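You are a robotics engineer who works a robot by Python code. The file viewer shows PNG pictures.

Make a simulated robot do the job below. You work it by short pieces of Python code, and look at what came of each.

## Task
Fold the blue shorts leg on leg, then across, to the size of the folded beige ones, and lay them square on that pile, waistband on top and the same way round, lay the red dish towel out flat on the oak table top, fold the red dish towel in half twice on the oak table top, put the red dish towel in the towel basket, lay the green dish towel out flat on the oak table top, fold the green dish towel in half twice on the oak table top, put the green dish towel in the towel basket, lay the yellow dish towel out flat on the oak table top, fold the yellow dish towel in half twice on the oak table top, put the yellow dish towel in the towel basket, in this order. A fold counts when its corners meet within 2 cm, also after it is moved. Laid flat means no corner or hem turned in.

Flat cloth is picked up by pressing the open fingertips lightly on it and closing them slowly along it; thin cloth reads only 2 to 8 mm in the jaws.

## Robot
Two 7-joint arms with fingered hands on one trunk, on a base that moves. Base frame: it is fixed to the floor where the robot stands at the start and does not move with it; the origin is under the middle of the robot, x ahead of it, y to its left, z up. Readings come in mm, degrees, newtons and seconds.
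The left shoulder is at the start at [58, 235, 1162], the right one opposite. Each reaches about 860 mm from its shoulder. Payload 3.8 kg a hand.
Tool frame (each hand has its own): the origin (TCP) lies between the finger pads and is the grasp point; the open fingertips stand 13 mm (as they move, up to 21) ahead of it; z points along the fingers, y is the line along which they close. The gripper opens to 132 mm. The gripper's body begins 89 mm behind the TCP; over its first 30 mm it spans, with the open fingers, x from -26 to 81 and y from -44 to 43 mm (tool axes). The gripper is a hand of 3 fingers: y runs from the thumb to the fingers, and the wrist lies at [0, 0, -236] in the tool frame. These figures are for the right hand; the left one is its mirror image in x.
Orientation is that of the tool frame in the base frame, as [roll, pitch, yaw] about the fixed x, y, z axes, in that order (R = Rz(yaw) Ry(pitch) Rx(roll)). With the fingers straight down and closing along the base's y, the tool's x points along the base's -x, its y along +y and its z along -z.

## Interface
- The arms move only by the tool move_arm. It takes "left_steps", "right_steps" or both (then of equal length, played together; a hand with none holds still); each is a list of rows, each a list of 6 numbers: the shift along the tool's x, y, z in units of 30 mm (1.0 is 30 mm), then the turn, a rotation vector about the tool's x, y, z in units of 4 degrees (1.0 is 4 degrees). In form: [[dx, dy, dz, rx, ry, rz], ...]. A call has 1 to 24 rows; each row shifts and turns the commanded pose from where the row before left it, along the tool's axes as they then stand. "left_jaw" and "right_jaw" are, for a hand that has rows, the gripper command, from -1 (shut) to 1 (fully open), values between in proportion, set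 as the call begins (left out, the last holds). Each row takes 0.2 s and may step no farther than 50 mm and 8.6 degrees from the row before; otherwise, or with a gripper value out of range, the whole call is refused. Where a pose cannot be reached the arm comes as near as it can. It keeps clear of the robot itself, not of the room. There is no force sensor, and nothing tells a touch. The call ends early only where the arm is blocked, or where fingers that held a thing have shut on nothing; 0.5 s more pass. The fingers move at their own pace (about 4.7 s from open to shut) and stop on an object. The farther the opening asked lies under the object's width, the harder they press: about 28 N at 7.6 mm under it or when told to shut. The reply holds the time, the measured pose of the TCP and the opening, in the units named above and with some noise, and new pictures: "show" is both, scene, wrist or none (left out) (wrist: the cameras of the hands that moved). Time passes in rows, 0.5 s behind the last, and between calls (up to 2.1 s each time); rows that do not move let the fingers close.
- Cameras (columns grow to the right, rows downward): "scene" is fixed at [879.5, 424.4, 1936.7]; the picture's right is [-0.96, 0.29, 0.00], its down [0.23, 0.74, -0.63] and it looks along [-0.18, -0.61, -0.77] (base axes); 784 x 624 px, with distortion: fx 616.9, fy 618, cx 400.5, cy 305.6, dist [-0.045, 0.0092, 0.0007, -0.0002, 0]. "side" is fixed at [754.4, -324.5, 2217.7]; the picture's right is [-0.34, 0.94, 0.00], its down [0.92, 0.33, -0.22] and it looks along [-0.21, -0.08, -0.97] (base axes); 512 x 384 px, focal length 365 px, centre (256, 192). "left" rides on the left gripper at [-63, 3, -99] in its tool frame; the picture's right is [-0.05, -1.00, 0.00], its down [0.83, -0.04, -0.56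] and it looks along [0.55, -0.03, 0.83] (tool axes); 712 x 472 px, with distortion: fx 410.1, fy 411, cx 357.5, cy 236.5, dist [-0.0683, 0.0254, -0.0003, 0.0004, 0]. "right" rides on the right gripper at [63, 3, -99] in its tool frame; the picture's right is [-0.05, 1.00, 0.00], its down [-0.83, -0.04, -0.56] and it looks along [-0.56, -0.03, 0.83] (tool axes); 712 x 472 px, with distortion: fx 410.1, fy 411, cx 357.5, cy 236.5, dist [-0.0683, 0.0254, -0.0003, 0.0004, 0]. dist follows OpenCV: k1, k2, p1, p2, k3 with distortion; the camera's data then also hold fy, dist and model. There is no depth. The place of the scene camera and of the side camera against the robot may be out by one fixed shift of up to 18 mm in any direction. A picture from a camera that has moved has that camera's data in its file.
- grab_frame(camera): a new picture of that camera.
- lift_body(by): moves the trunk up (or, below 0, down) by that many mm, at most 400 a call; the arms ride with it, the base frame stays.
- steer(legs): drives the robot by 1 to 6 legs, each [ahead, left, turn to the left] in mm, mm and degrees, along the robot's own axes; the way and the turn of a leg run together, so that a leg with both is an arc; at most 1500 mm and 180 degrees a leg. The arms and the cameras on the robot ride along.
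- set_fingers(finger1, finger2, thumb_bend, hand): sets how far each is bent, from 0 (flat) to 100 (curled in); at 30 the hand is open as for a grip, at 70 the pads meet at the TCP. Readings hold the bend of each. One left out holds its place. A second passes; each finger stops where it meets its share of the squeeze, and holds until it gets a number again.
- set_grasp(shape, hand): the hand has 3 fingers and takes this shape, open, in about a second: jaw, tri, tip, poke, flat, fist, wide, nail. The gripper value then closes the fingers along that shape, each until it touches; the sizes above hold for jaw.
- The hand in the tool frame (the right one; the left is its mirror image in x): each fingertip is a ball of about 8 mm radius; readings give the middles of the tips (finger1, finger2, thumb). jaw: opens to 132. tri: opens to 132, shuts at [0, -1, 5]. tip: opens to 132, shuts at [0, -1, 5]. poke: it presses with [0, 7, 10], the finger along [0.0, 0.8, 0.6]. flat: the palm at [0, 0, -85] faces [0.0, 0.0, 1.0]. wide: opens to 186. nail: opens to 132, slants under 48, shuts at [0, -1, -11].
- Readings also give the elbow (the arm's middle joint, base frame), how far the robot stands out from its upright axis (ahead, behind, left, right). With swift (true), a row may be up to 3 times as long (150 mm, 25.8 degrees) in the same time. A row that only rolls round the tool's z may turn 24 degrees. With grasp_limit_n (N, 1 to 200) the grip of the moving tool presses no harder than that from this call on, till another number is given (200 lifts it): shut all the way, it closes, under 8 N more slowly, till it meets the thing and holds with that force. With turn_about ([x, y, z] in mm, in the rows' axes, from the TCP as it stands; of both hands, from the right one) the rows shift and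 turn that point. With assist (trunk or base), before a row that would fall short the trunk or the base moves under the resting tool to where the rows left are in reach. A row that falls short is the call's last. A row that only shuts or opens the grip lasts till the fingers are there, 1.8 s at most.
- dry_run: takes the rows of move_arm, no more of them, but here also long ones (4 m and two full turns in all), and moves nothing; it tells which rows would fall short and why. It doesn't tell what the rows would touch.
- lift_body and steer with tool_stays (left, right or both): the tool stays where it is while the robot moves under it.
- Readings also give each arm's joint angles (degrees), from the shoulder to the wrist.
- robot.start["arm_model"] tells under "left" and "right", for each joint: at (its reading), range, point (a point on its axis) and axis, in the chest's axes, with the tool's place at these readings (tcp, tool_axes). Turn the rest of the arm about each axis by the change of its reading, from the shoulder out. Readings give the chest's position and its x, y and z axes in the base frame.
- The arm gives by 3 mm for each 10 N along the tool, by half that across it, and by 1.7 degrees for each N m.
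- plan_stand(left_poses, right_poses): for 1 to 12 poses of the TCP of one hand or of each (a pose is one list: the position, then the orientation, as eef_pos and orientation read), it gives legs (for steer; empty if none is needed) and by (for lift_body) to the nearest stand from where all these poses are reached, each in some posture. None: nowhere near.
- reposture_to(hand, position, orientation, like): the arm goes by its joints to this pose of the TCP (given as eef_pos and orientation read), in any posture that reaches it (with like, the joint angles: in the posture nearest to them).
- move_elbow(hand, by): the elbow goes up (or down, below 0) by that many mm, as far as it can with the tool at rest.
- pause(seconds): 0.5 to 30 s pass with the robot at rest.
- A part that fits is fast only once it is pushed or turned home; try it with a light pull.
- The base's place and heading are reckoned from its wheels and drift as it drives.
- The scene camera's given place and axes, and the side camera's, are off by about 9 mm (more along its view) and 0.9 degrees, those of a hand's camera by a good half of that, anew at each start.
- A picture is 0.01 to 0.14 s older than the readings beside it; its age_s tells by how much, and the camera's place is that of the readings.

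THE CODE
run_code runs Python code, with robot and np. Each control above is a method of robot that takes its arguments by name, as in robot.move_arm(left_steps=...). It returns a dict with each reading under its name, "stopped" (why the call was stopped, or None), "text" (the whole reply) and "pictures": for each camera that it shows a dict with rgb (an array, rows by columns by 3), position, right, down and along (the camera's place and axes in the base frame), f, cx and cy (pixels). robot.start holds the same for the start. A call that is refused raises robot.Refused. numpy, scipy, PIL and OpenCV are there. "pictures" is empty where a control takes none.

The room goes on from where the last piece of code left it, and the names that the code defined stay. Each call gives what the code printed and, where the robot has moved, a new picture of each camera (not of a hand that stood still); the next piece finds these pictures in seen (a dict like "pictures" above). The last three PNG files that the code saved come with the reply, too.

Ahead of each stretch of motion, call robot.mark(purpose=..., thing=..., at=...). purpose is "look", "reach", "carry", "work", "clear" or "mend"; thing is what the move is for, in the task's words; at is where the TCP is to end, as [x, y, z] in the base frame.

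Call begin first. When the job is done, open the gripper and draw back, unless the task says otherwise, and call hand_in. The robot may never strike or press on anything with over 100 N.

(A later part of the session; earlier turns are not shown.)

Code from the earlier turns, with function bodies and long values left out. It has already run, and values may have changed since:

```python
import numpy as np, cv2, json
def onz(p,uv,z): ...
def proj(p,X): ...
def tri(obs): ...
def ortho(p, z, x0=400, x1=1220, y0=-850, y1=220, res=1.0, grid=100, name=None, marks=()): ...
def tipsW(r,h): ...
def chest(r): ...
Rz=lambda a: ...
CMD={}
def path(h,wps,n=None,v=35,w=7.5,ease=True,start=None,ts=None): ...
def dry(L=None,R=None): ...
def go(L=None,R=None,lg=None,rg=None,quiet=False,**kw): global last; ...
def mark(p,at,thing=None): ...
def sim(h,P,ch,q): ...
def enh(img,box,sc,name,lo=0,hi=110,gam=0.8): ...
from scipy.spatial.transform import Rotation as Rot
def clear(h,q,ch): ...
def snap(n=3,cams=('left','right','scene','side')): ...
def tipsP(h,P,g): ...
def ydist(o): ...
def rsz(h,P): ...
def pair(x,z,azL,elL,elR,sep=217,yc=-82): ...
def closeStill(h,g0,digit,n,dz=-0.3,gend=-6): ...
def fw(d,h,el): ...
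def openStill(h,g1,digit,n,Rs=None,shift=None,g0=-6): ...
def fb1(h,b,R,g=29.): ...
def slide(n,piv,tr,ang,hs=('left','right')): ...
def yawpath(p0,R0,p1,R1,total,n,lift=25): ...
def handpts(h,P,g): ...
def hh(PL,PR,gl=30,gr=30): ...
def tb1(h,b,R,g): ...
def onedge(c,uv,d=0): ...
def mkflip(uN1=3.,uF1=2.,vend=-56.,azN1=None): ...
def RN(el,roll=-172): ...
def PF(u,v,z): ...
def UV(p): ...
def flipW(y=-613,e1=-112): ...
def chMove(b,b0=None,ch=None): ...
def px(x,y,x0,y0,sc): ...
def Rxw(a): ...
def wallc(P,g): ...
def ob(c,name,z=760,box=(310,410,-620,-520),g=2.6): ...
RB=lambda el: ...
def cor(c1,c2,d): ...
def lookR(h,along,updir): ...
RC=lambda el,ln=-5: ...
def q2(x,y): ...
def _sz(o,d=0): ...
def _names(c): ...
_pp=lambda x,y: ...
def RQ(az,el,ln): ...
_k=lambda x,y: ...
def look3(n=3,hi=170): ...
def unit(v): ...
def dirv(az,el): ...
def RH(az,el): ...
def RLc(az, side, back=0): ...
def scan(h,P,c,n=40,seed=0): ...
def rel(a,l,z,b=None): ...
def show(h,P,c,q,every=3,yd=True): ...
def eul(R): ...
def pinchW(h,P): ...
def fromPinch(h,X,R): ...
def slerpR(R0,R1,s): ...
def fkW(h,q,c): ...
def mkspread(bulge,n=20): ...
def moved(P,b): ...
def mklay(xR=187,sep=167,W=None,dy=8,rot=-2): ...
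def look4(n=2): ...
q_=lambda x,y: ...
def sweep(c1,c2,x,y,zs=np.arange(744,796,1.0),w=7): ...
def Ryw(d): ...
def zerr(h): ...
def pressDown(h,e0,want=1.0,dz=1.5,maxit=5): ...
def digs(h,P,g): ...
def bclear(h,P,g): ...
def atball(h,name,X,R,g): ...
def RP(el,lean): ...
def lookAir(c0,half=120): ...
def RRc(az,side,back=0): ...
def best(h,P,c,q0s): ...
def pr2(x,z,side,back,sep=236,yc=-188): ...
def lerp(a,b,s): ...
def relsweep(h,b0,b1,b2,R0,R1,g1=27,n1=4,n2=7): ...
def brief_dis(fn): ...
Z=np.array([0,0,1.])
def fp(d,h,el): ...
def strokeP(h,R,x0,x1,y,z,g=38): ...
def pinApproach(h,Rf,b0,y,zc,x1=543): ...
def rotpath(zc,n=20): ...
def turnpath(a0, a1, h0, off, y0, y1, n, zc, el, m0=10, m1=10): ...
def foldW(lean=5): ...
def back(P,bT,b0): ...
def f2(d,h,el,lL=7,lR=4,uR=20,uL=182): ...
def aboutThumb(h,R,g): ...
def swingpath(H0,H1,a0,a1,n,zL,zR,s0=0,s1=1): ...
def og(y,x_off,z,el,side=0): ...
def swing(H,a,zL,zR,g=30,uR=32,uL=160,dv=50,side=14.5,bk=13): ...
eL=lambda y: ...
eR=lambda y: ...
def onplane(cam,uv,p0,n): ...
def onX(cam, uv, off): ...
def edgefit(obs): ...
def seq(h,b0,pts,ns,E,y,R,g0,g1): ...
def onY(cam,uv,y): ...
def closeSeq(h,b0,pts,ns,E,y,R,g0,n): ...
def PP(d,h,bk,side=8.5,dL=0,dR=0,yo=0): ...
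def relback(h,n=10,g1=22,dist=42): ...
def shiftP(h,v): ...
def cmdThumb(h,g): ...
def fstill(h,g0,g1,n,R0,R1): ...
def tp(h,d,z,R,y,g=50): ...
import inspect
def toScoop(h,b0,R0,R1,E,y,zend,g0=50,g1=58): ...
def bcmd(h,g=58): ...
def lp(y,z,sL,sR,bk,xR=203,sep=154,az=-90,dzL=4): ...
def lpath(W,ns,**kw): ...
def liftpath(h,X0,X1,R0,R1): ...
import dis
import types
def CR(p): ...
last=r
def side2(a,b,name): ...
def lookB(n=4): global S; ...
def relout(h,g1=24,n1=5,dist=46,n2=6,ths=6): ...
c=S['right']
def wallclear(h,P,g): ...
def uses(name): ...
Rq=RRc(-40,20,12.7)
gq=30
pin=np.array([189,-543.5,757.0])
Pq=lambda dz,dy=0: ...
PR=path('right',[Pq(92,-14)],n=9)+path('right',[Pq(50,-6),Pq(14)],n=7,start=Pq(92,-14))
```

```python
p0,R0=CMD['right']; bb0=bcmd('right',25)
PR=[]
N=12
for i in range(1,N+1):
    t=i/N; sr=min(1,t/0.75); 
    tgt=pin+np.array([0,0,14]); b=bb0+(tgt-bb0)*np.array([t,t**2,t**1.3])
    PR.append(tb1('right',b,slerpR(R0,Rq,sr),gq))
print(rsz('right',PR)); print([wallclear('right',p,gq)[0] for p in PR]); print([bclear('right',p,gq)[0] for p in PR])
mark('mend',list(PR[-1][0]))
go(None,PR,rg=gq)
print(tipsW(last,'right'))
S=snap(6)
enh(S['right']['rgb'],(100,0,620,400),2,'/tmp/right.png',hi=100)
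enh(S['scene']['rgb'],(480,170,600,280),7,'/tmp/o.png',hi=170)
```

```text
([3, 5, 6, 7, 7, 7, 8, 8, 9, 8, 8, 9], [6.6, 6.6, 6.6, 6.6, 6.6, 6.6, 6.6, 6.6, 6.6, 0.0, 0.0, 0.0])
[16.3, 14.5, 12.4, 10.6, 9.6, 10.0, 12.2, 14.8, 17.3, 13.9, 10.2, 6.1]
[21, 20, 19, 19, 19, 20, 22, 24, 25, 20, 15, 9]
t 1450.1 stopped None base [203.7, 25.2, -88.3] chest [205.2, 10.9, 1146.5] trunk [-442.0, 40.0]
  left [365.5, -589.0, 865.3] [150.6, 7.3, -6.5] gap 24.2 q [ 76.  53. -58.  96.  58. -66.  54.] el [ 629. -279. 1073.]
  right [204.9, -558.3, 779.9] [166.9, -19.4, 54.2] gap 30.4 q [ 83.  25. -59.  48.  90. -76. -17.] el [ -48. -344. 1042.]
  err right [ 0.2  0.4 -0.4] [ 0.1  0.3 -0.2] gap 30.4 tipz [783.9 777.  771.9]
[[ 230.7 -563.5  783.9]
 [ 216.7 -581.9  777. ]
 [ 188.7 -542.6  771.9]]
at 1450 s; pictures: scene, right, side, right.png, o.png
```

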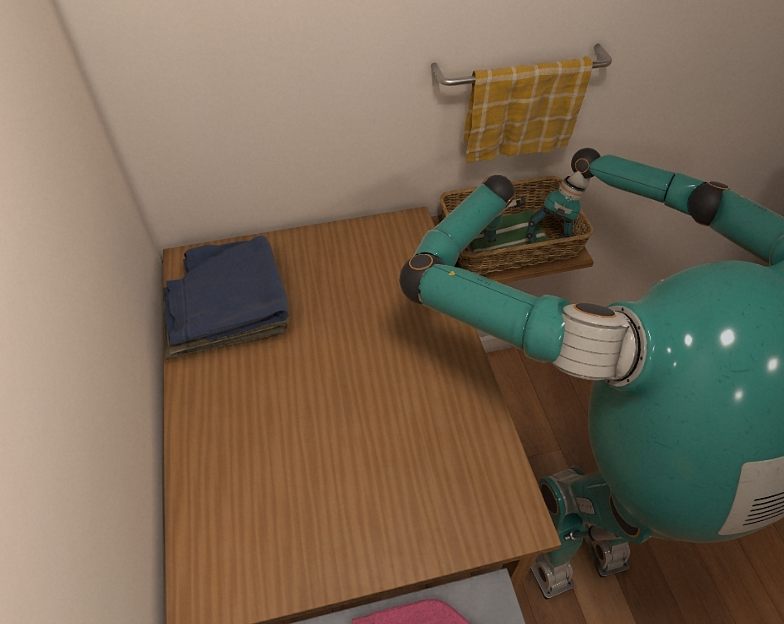

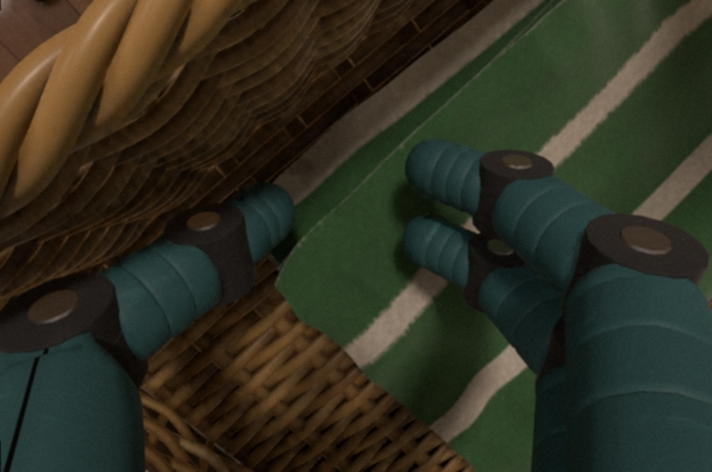

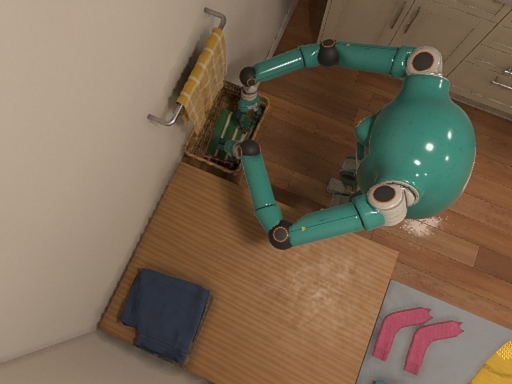

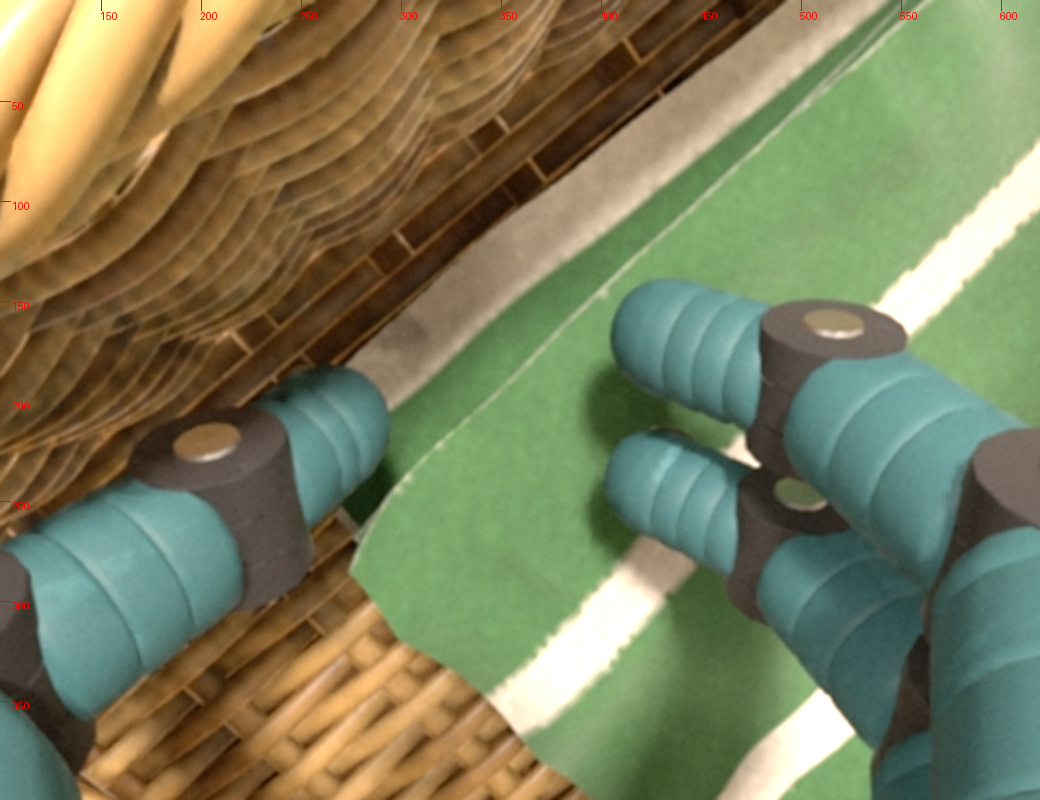

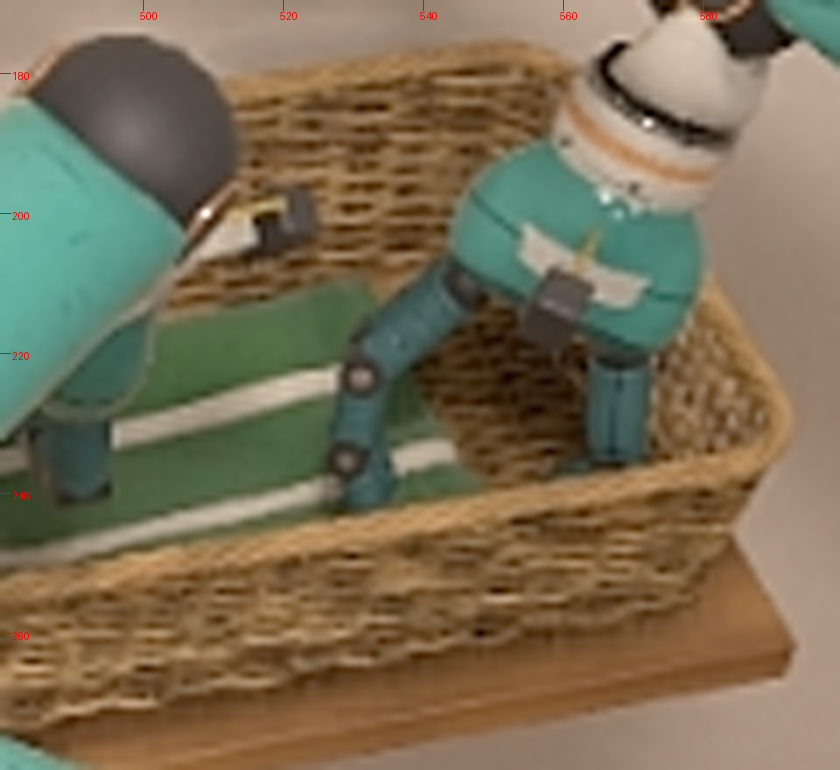

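```python
cn=S['right']
for nm,a,b in [('speck1',(196.5,156.5),(320,221.5)),('speck2',(202,175),(302,239)),('speck3',(177.5,75),(402,146)),('ply2 bend',(133,95),(352,107)),('stripeA hem near',(283,189),(343,347)),('ply1',(200,196),(268,256))]:
    print(nm,tri([(c,a),(cn,b)]))
for z in (760,765,770): print(z,'corner4',np.round(onz(cn,(275,286),z),1),'ply2 edge',np.round(onz(cn,(275,183),z),1))
print('pin px',[np.round(proj(cn,[189,-543,z])) for z in (762,755,748)])
```

```text
speck1 (array([ 198.8, -556.2,  761.7]), [0.9577252828600648, 0.9577252828596599])
speck2 (array([ 190.9, -556.2,  763.5]), [0.5980513367965884, 0.5980513367964874])
speck3 (array([ 233.3, -556. ,  764.4]), [0.9464214547502828, 0.9464214547503662])
ply2 bend (array([ 228.5, -537.4,  767.3]), [0.33886154874866176, 0.3388615487487535])
stripeA hem near (array([ 176.1, -591.5,  766.5]), [1.3549569502287442, 1.35495695022879])
ply1 (array([ 177.9, -554.3,  753. ]), [1.1332995484005728, 1.133299548400575])
760 corner4 [ 172.9 -562.6  760. ] ply2 edge [ 196.5 -538.8  760. ]
765 corner4 [ 174.2 -561.3  765. ] ply2 edge [ 196.9 -538.5  765. ]
770 corner4 [ 175.4 -560.   770. ] ply2 edge [ 197.2 -538.1  770. ]
pin px [array([267., 210.]), array([268., 207.]), array([268., 204.])]
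at 1450 s; pictures: none, as the robot has not moved
```

```python
pin=np.array([188,-547,757.0])
e0=zerr('right')
PR=path('right',[Pq(1.5)],n=5)
mark('mend',list(PR[-1][0]))
go(None,PR)
print(tipsW(last,'right'),'zerr',zerr('right')-e0,last['right_fingertips'])
for k in range(3):
    if zerr('right')-e0>1.1: break
    p,R=CMD['right']; go(None,[(p-Z*1.3,R)],quiet=True)
    print(np.round(tipsW(last,'right')[:,2],1),'zerr',round(zerr('right')-e0,2))
S=snap(6)
enh(S['right']['rgb'],(100,0,620,400),2,'/tmp/right.png',hi=100)
```

```text
t 1451.4 stopped None base [203.7, 25.2, -88.3] chest [205.3, 10.9, 1146.5] trunk [-442.0, 40.0]
  left [365.6, -589.0, 865.3] [150.6, 7.3, -6.5] gap 24.2 q [ 76.  53. -58.  96.  58. -66.  54.] el [ 629. -279. 1073.]
  right [203.9, -561.0, 767.1] [166.9, -19.4, 54.2] gap 30.4 q [ 83.  24. -59.  45.  90. -76. -19.] el [ -40. -342. 1037.]
  err right [ 0.2  1.2 -0.7] [ 0.1  0.3 -0.2] gap 30.4 tipz [771.1 764.2 759.1]
[[ 229.7 -566.2  771.1]
 [ 215.7 -584.6  764.2]
 [ 187.7 -545.3  759.1]] zerr -0.2999999999999545 [[11.6, 23.4, 5.3], [-12.5, 23.1, 4.0], [0.4, -23.7, 3.3]]
  err right [ 0.1  1.  -0.5] [ 0.1  0.3 -0.2] gap 30.4 tipz [770.  763.1 758. ]
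[770.  763.1 758. ] zerr -0.1
  err right [ 0.3  1.  -0.2] [ 0.1  0.3 -0.1] gap 30.8 tipz [769.  762.1 757. ]
[769.  762.1 757. ] zerr 0.2
  err right [0.3 1.  0.7] [ 0.1  0.3 -0.2] gap 30.0 tipz [768.6 760.1 756.6]
[768.6 760.1 756.6] zerr 1.1
at 1453 s; pictures: scene, right, side, right.png
```

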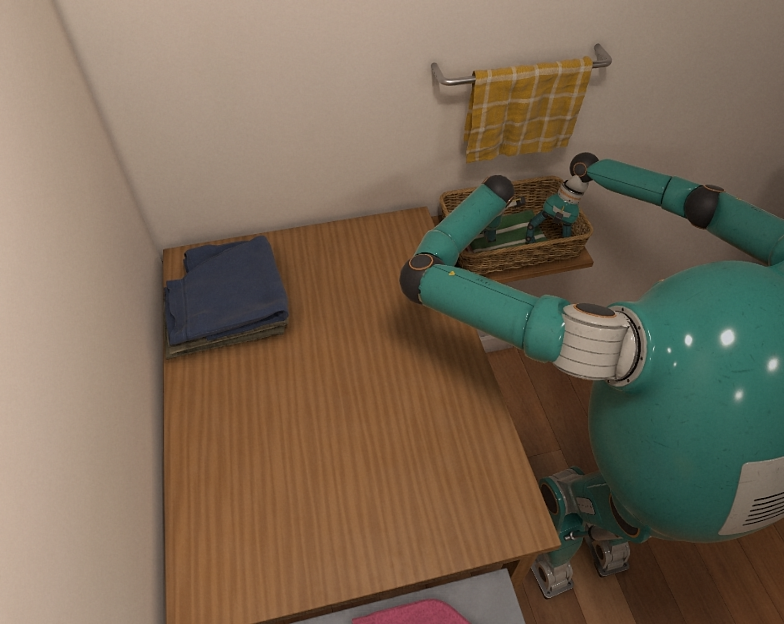

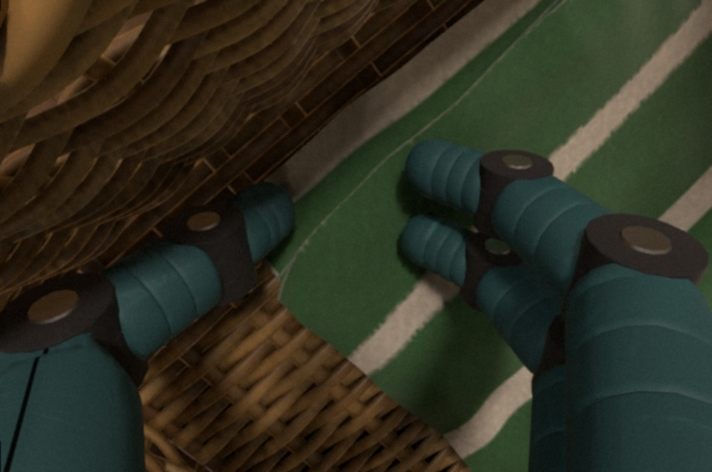

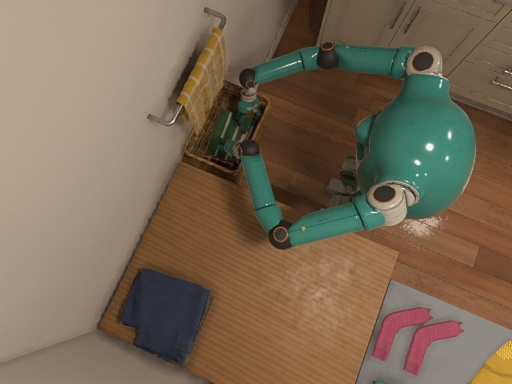

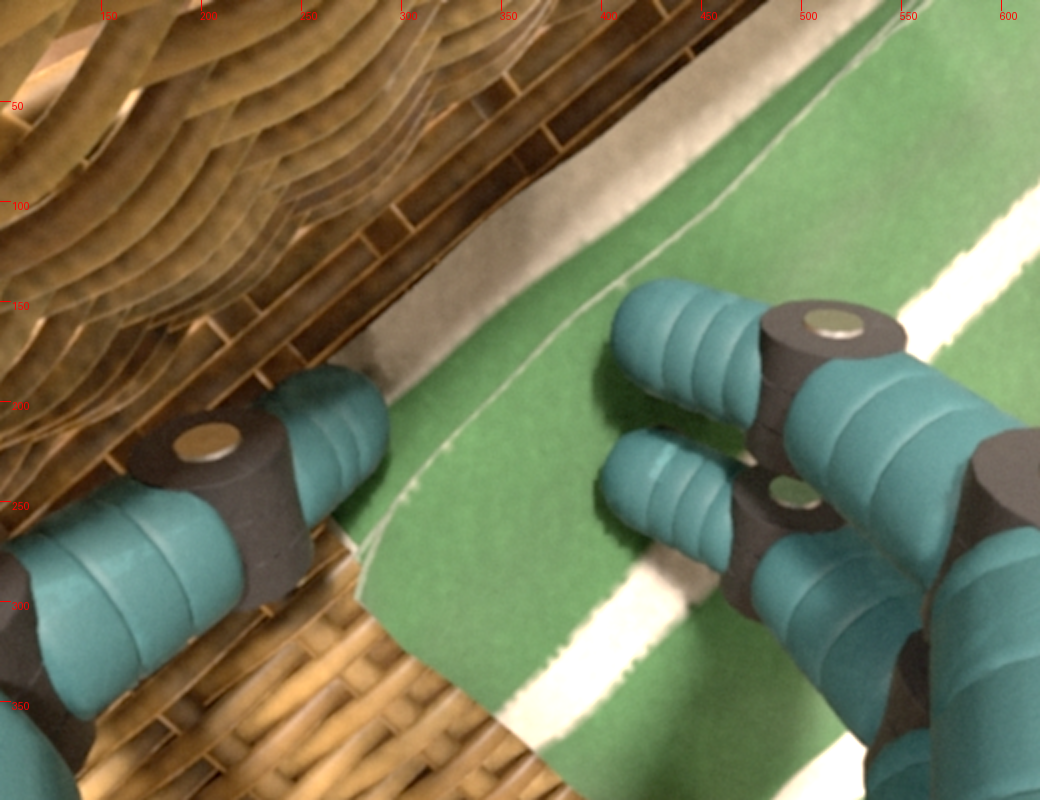

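```python
print(last['right_bend'])
bnd=last['right_bend']
r=robot.set_fingers(finger1=float(bnd[0])+3,finger2=float(bnd[1])+4,hand='right'); last=r
print(r['right_bend'],r['right_fingertips'],np.round(tipsW(last,'right'),1),zerr('right')-e0)
seen_=robot.grab_frame(camera='right')
print(seen_.keys())
```

```text
[61.0, 61.0, 61.0]
[64.0, 63.0, 60.0] [[12.3, 17.8, 5.0], [-12.3, 20.0, 6.4], [0.4, -23.7, 3.3]] [[ 227.  -562.9  768.2]
 [ 215.7 -583.   759.2]
 [ 188.9 -546.2  756.7]] 1.2999999999998408
dict_keys(['stopped', 'text', 'taken', 'pictures'])
at 1454 s; pictures: scene, side
```

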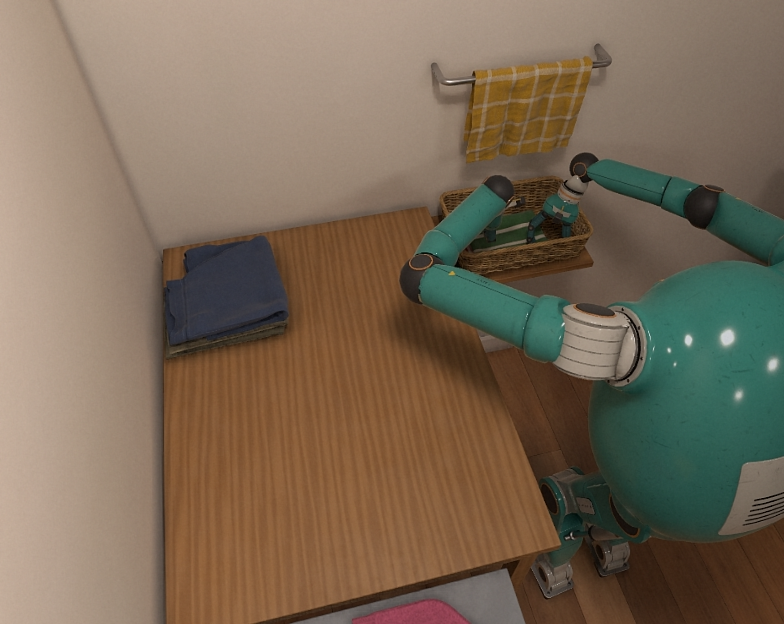

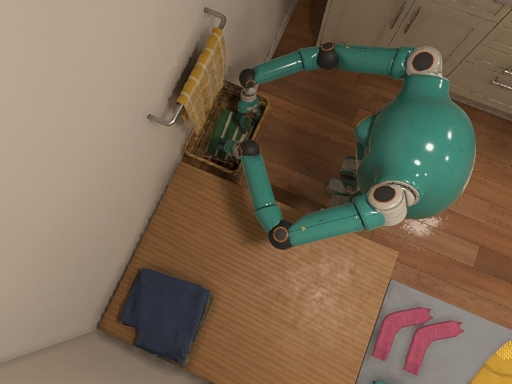

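```python
S=snap(6)
enh(S['right']['rgb'],(100,0,620,400),2,'/tmp/right.png',hi=100)
```

```text
at 1454 s; pictures: right.png
```

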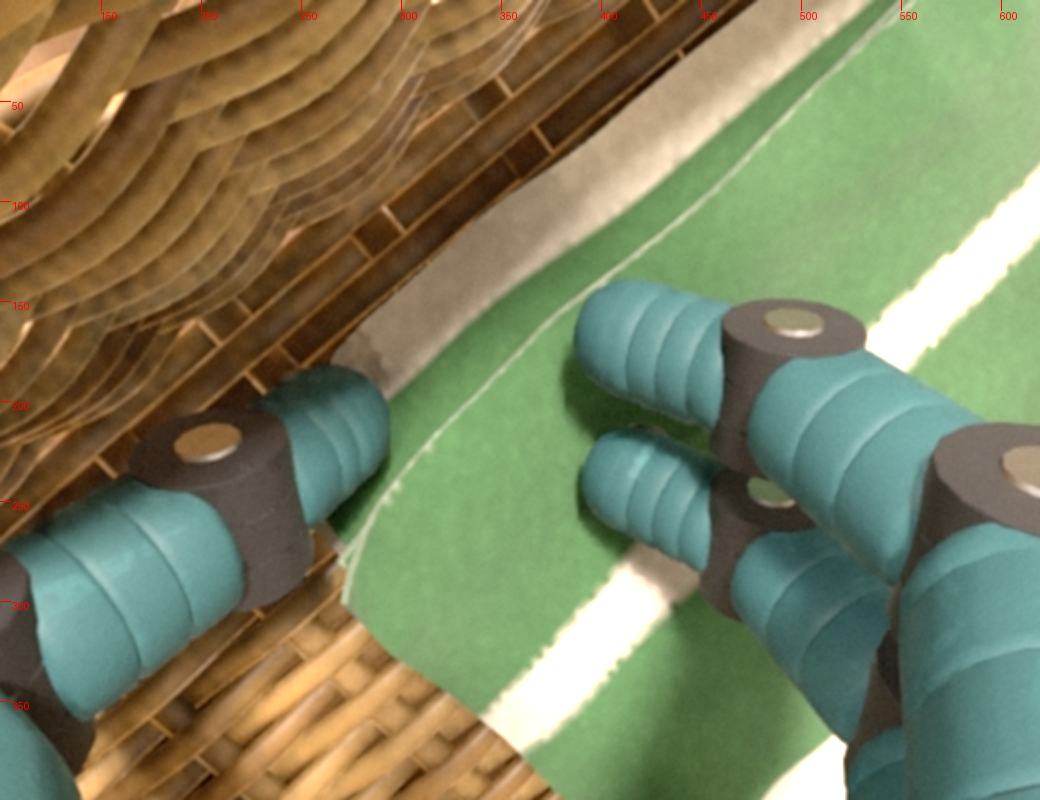

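```python
def aboutPt(P,X,Rw): 
    p,R=P; return (X+Rw@(p-X),Rw@R)
p,R=CMD['right']; tb=p+R@np.array(last['right_fingertips'][2])
t=tipsW(last,'right'); dvec=t[1]-t[2]; dvec[2]=0; dvec/=np.linalg.norm(dvec)
ax=np.cross(dvec,Z)
P1=aboutPt(CMD['right'],tb,Rot.from_rotvec(ax*np.radians(3.8)).as_matrix())
print(np.round(P1[0]+P1[1]@np.array(last['right_fingertips'][1]),1))
PR=[P1]+[aboutPt(P1,tb,Rz(a)) for a in (2.5,5,7.5,10)]
print([np.round(q[0]+q[1]@np.array(last['right_fingertips'][1]),1) for q in PR],wallclear('right',PR[-1],28))
mark('mend',list(PR[-1][0]))
go(None,PR)
print(last['right_bend'],np.round(tipsW(last,'right'),1),zerr('right')-e0)
```

```text
[ 214.2 -583.2  761.4]
[array([ 214.2, -583.2,  761.4]), array([ 215.7, -582. ,  761.4]), array([ 217.2, -580.7,  761.4]), array([ 218.7, -579.3,  761.4]), array([ 220.1, -578. ,  761.4])] (13.8, 'tP')
t 1455.2 stopped None base [203.7, 25.2, -88.3] chest [205.3, 11.0, 1146.3] trunk [-442.0, 40.0]
  left [365.7, -588.9, 865.4] [150.6, 7.3, -6.4] gap 24.2 q [ 76.  53. -58.  96.  58. -66.  54.] el [ 630. -280. 1073.]
  right [206.0, -558.3, 765.6] [162.7, -18.4, 65.6] gap 28.5 q [ 83.  23. -60.  43.  93. -75. -32.] el [ -38. -343. 1037.]
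  err right [0.3 0.4 0.2] [ 0.1 -0.1 -0.2] gap 28.5 tipz [770.  762.2 756. ]
[64.0, 65.0, 61.0] [[ 227.6 -555.5  770. ]
 [ 217.6 -576.3  762.2]
 [ 187.8 -546.1  756. ]] 0.6486084280538762
at 1455 s; pictures: scene, right, side
```

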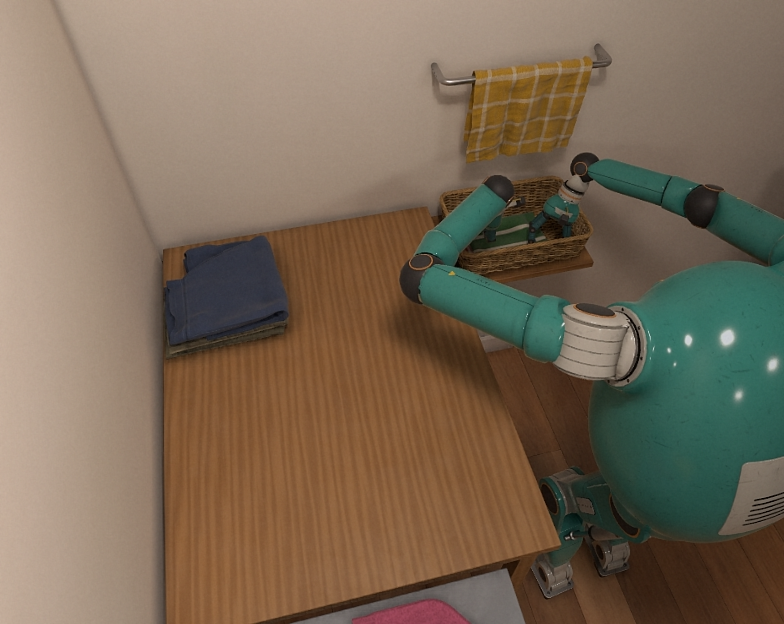

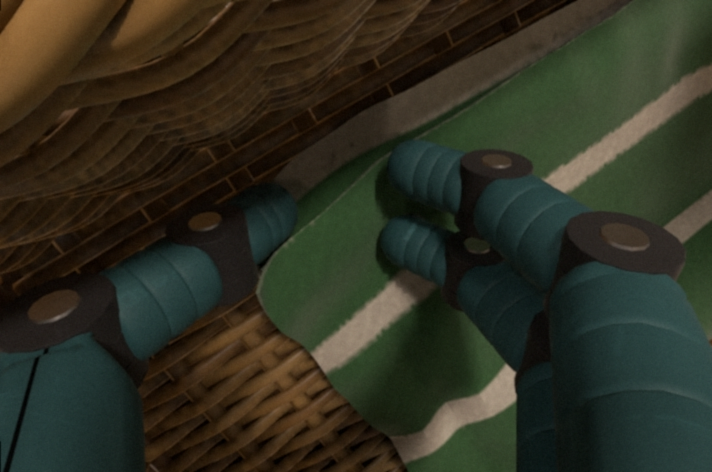

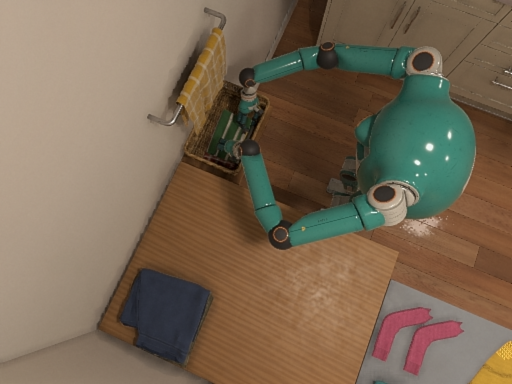

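```python
S=snap(6)
enh(S['right']['rgb'],(100,0,620,400),2,'/tmp/right.png',hi=100)
cc=dict(S['right']); cc['rgb']=np.clip(np.array(cc['rgb'],float)*2.4,0,255).astype(np.uint8)
ortho(cc,760,150,300,-660,-510,res=0.17,grid=10,name='/tmp/o.png')
```

```text
at 1455 s; pictures: right.png, o.png
```

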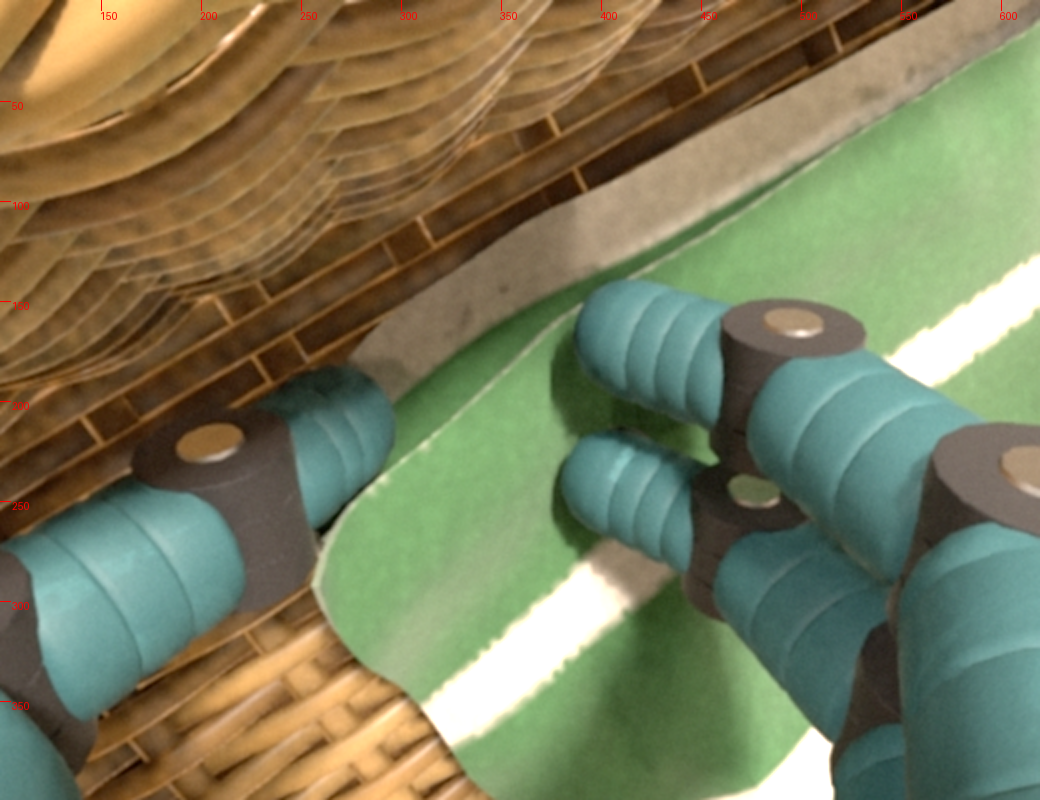

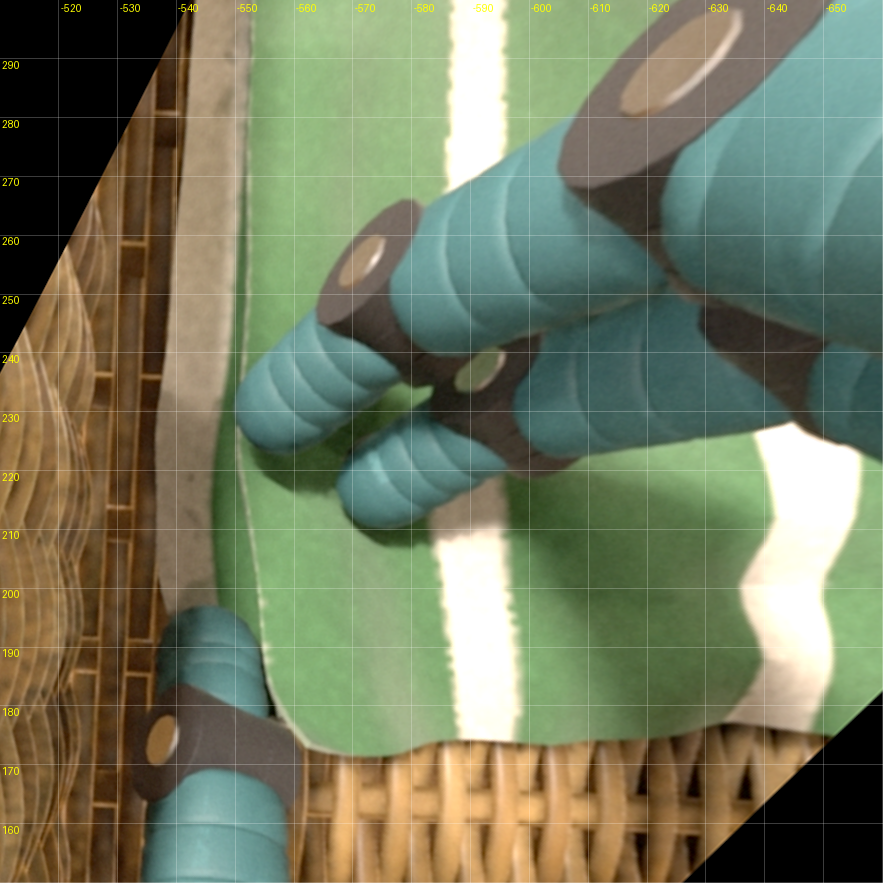

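```python
p,R=CMD['right']; tb=p+R@np.array(last['right_fingertips'][2])
PR=[aboutPt(CMD['right'],tb,Rz(a)) for a in (2.5,5,7)]
f2=PR[-1][0]+PR[-1][1]@np.array(last['right_fingertips'][1])
dvec=f2-tb; dvec[2]=0; dvec/=np.linalg.norm(dvec); ax=np.cross(dvec,Z)
Pe=PR[-1]
PR+=[Pe]+[aboutPt(Pe,f2,Rot.from_rotvec(-ax*np.radians(a)).as_matrix()) for a in (4,9,14,18)]
for q in PR: print([np.round(q[0]+q[1]@np.array(v),1) for v in last['right_fingertips']],wallclear('right',q,28))
print(hh([CMD['left']]*len(PR),PR,24,30))
qR=show('right',PR,chest(last),last['right_joint angles'],4)
print(dry(None,PR))
```

```text
[array([ 227.7, -554.1,  769.7]), array([ 218.6, -575.4,  762. ]), array([ 187.4, -546.6,  755.8])] (15.1, 'cam')
[array([ 227.9, -552.3,  769.7]), array([ 219.8, -574. ,  762. ]), array([ 187.4, -546.6,  755.8])] (15.0, 'cam')
[array([ 228.1, -550.9,  769.7]), array([ 220.8, -572.9,  762. ]), array([ 187.4, -546.6,  755.8])] (15.0, 'cam')
[array([ 228.1, -550.9,  769.7]), array([ 220.8, -572.9,  762. ]), array([ 187.4, -546.6,  755.8])] (15.0, 'cam')
[array([ 228.6, -551.2,  770.3]), array([ 220.8, -572.9,  762. ]), array([ 187.2, -546.4,  758.8])] (18.4, 'tD')
[array([ 229.1, -551.7,  770.9]), array([ 220.8, -572.9,  762. ]), array([ 187.1, -546.3,  762.6])] (18.9, 'tb')
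[array([ 229.8, -552.2,  771.4]), array([ 220.8, -572.9,  762. ]), array([ 187.2, -546.5,  766.3])] (19.2, 'tb')
[array([ 230.3, -552.6,  771.8]), array([ 220.8, -572.9,  762. ]), array([ 187.6, -546.7,  769.3])] (19.6, 'tb')
[97, 95, 94, 94, 92, 89, 84, 77]
r 3 0.2 [ 85.  20. -60.  36.  94. -79. -42.] el [ -17. -344. 1043.] tcp [ 207. -556.  765.] 39 (180, 360, 114)
r 7 24.6 [ 95.   7. -68.  11.  96. -88. -44.] el [  70. -338. 1073.] tcp [ 209. -558.  772.] 30 (161, 371, 107)
right hand would fall short: row 6, 7, 8 (row 6: the arm is stretched; short by 1.0 mm and 3.0 degrees; the last pose is in reach with the trunk moved by -100.0 mm; with assist the robot looks for a place from which the rows are in reach)
False
at 1455 s; pictures: scene, side
```

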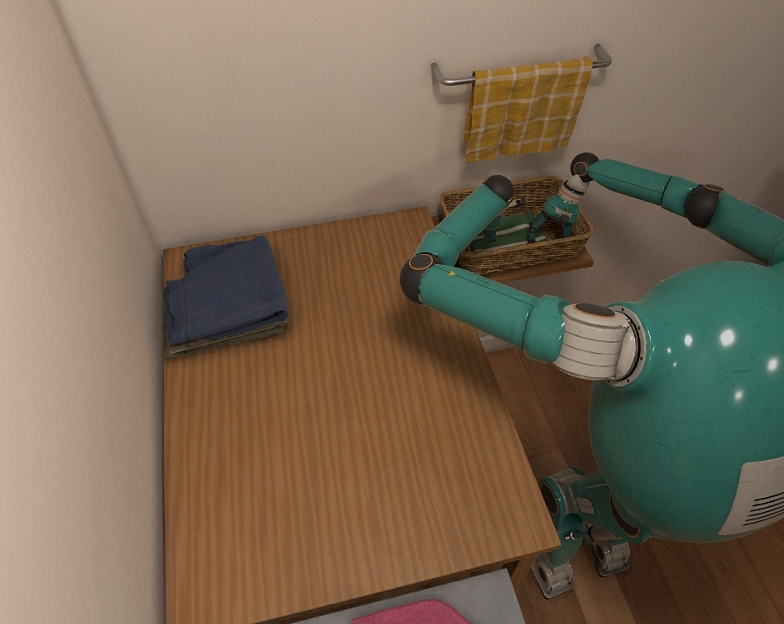

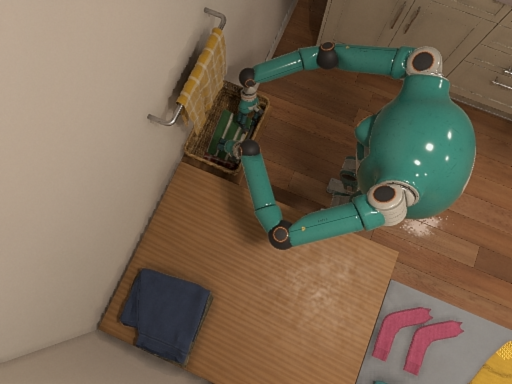

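```python
PR=[aboutPt(CMD['right'],tb,Rz(a)) for a in (2.5,5,7)]
Pe=PR[-1]
PR+=[Pe,(Pe[0]+Z*3+np.array([0,0.5,0]),Pe[1]),(Pe[0]+Z*9+np.array([0,2,0]),Pe[1]),(Pe[0]+Z*19+np.array([0,4,0]),Pe[1])]
print([wallclear('right',q,28) for q in PR])
mark('mend',list(PR[-1][0]))
go(None,PR)
print(np.round(tipsW(last,'right'),1))
```

```text
[(15.1, 'cam'), (15.0, 'cam'), (15.0, 'cam'), (15.0, 'cam'), (17.6, 'tD'), (16.4, 'tD'), (15.1, 'tD')]
t 1457.1 stopped None base [203.7, 25.2, -88.3] chest [205.3, 10.7, 1146.2] trunk [-442.0, 40.0]
  left [365.7, -589.1, 865.5] [150.6, 7.3, -6.5] gap 24.2 q [ 76.  53. -58.  96.  58. -66.  54.] el [ 630. -280. 1073.]
  right [207.0, -551.7, 783.5] [162.6, -18.4, 72.8] gap 28.9 q [ 85.  23. -59.  43.  94. -80. -38.] el [ -34. -346. 1047.]
  err right [-0.1  0.7 -0.9] [ 0.1 -0.2 -0. ] gap 28.9 tipz [787.9 779.  773.9]
[[ 228.1 -546.2  787.9]
 [ 220.  -568.4  779. ]
 [ 187.4 -541.9  773.9]]
at 1457 s; pictures: scene, right, side
```

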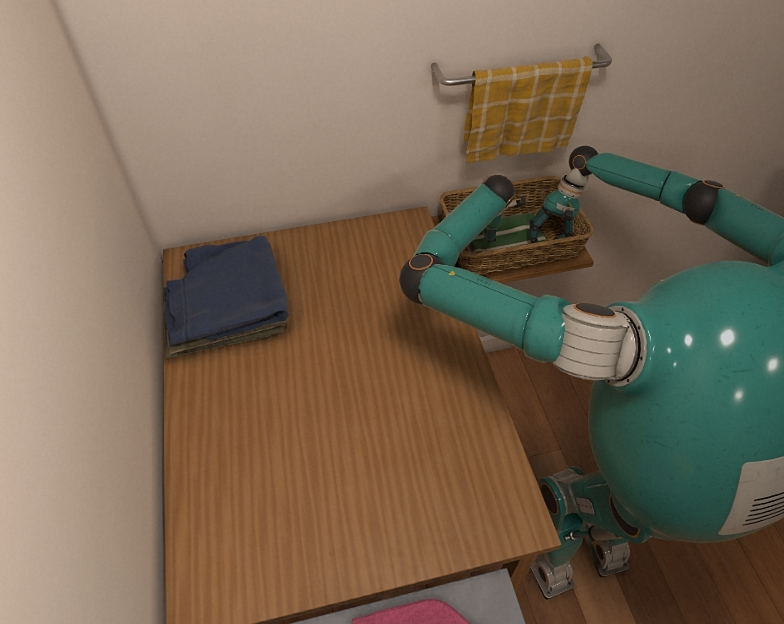

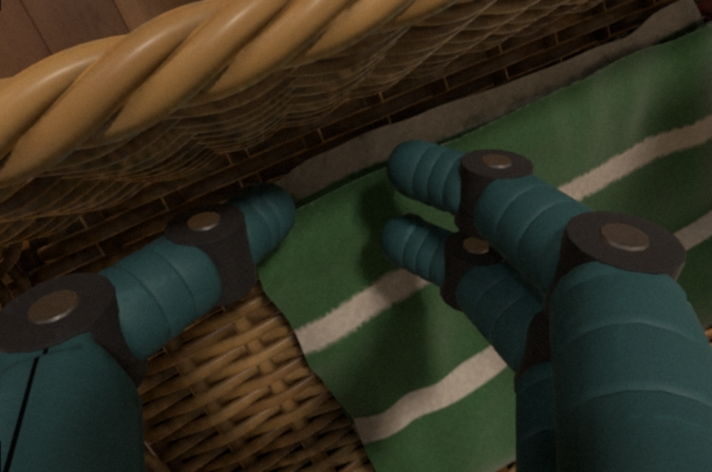

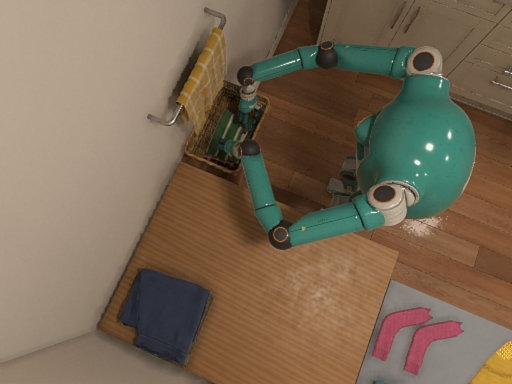

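```python
S=snap(6)
enh(S['right']['rgb'],(100,0,620,400),2,'/tmp/right.png',hi=100)
cc=dict(S['right']); cc['rgb']=np.clip(np.array(cc['rgb'],float)*2.4,0,255).astype(np.uint8)
ortho(cc,760,150,300,-660,-510,res=0.17,grid=10,name='/tmp/o.png')
```

```text
at 1457 s; pictures: right.png, o.png
```

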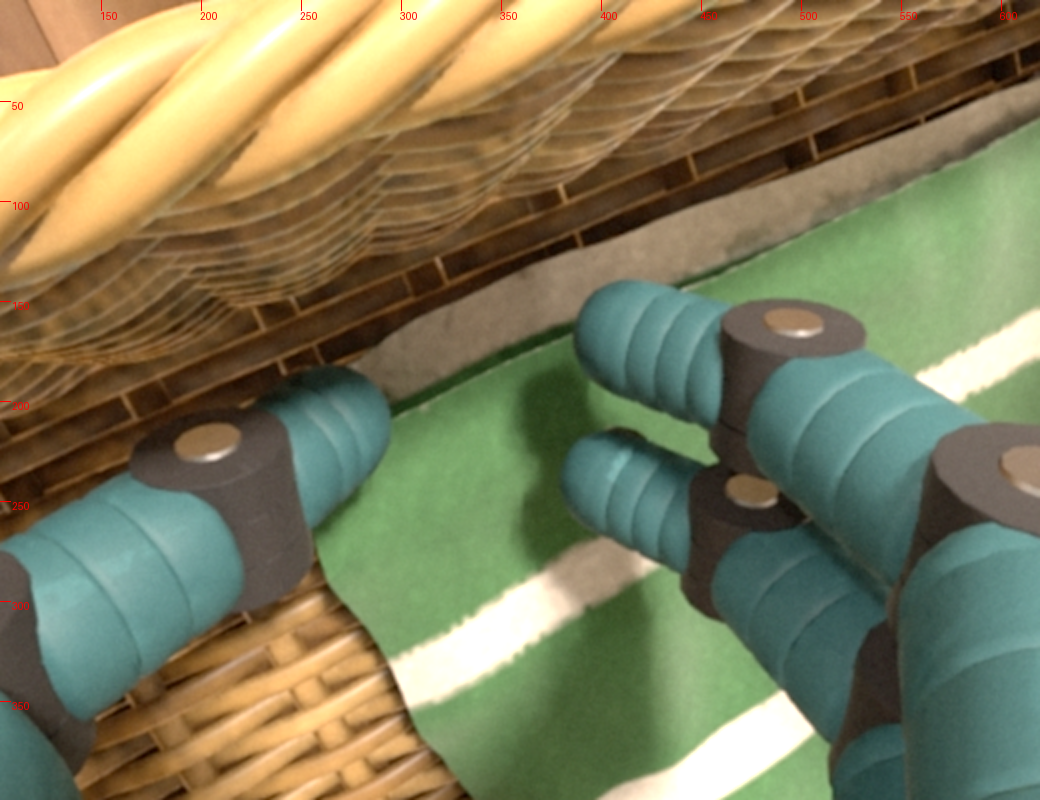

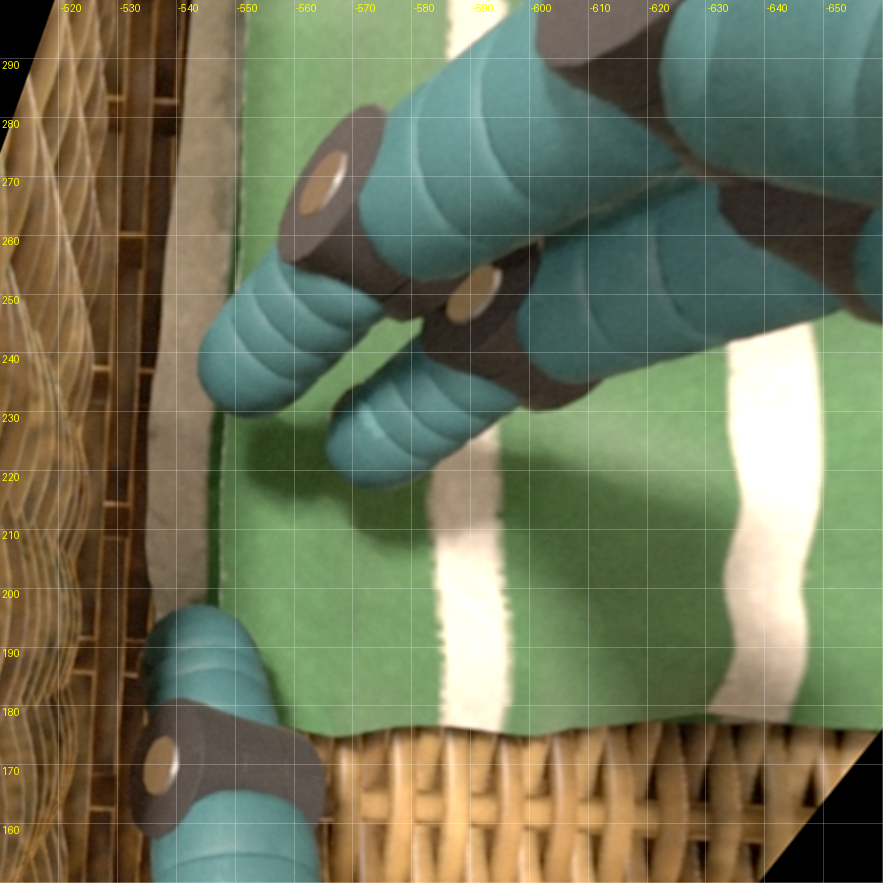

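```python
S=snap(6)
enh(S['scene']['rgb'],(425,30,625,180),5.5,'/tmp/a.png',hi=190)
enh(S['side']['rgb'],(140,0,250,145),7,'/tmp/b.png',hi=200)
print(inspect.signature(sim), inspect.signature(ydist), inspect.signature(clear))
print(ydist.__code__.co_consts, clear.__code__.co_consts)
```

```text
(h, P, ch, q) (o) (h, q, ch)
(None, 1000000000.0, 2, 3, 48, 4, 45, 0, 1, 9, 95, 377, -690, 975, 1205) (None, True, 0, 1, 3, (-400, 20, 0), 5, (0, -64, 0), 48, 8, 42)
at 1457 s; pictures: a.png, b.png
```

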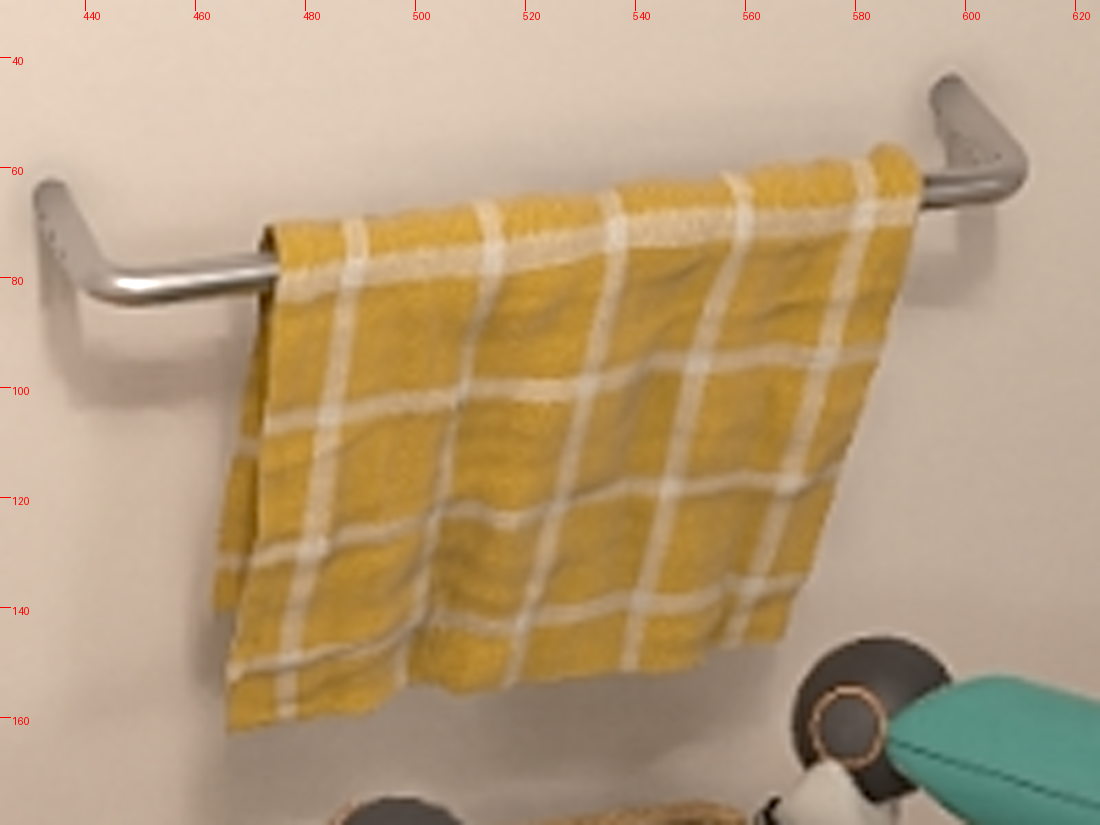

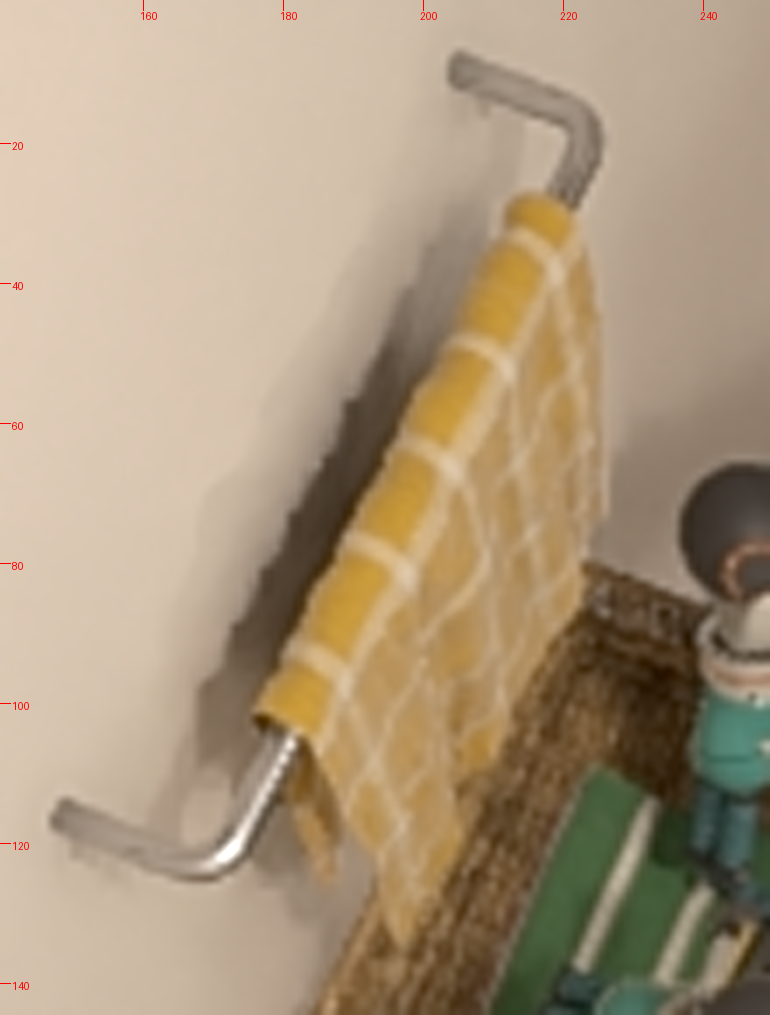

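```python
sc_,sd_=S['scene'],S['side']
for nm,a,b in [('front L corner',(465.7,163),(197,135.3)),('front R corner',(566.5,145.5),(226.5,73)),('back L corner',(463.3,141),(186.8,126)),('rail wall L',(433.5,65),(148.5,115.5)),('rail wall R',(597,46),(205,9.5)),('rail bend L',(446,82),(170,123)),('rail bend R',(608,61),(223.5,19)),('top L',(473.5,71),(177,102))]:
    print(nm,tri([(sc_,a),(sd_,b)]))
# offset of fixed cameras against the told frame, from the green towel's far right corner
print('green far corner fixed',tri([(sc_,(530,209.5)),(sd_,(225,109))]),'hand cam',np.round(onz(c,(447,135),772)))
```

```text
front L corner (array([ 381.7, -679.4,  989.1]), [0.5139732324916836, 0.5139732324917353])
front R corner (array([ 121.6, -666.4,  998.3]), [0.054428335801692526, 0.05442833580187676])
back L corner (array([ 376.4, -714.2, 1027.9]), [2.563067790132363, 2.5630677901325316])
rail wall L (array([ 441. , -775.7, 1201.2]), [1.8323271719182515, 1.8323271719183492])
rail wall R (array([  47.2, -751.8, 1204.9]), [0.8701051730086333, 0.8701051730085024])
rail bend L (array([ 437.5, -707.5, 1197.4]), [0.4975818439619765, 0.49758184396198996])
rail bend R (array([  57.5, -683.9, 1204.8]), [0.6250365762767676, 0.6250365762768605])
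top L (array([ 374.8, -708. , 1213.8]), [0.04714323591359877, 0.04714323591365897])
green far corner fixed (array([ 177.3, -670.5,  798.2]), [4.050198279446322, 4.050198279446415]) hand cam [ 189. -687.  772.]
at 1457 s; pictures: none, as the robot has not moved
```

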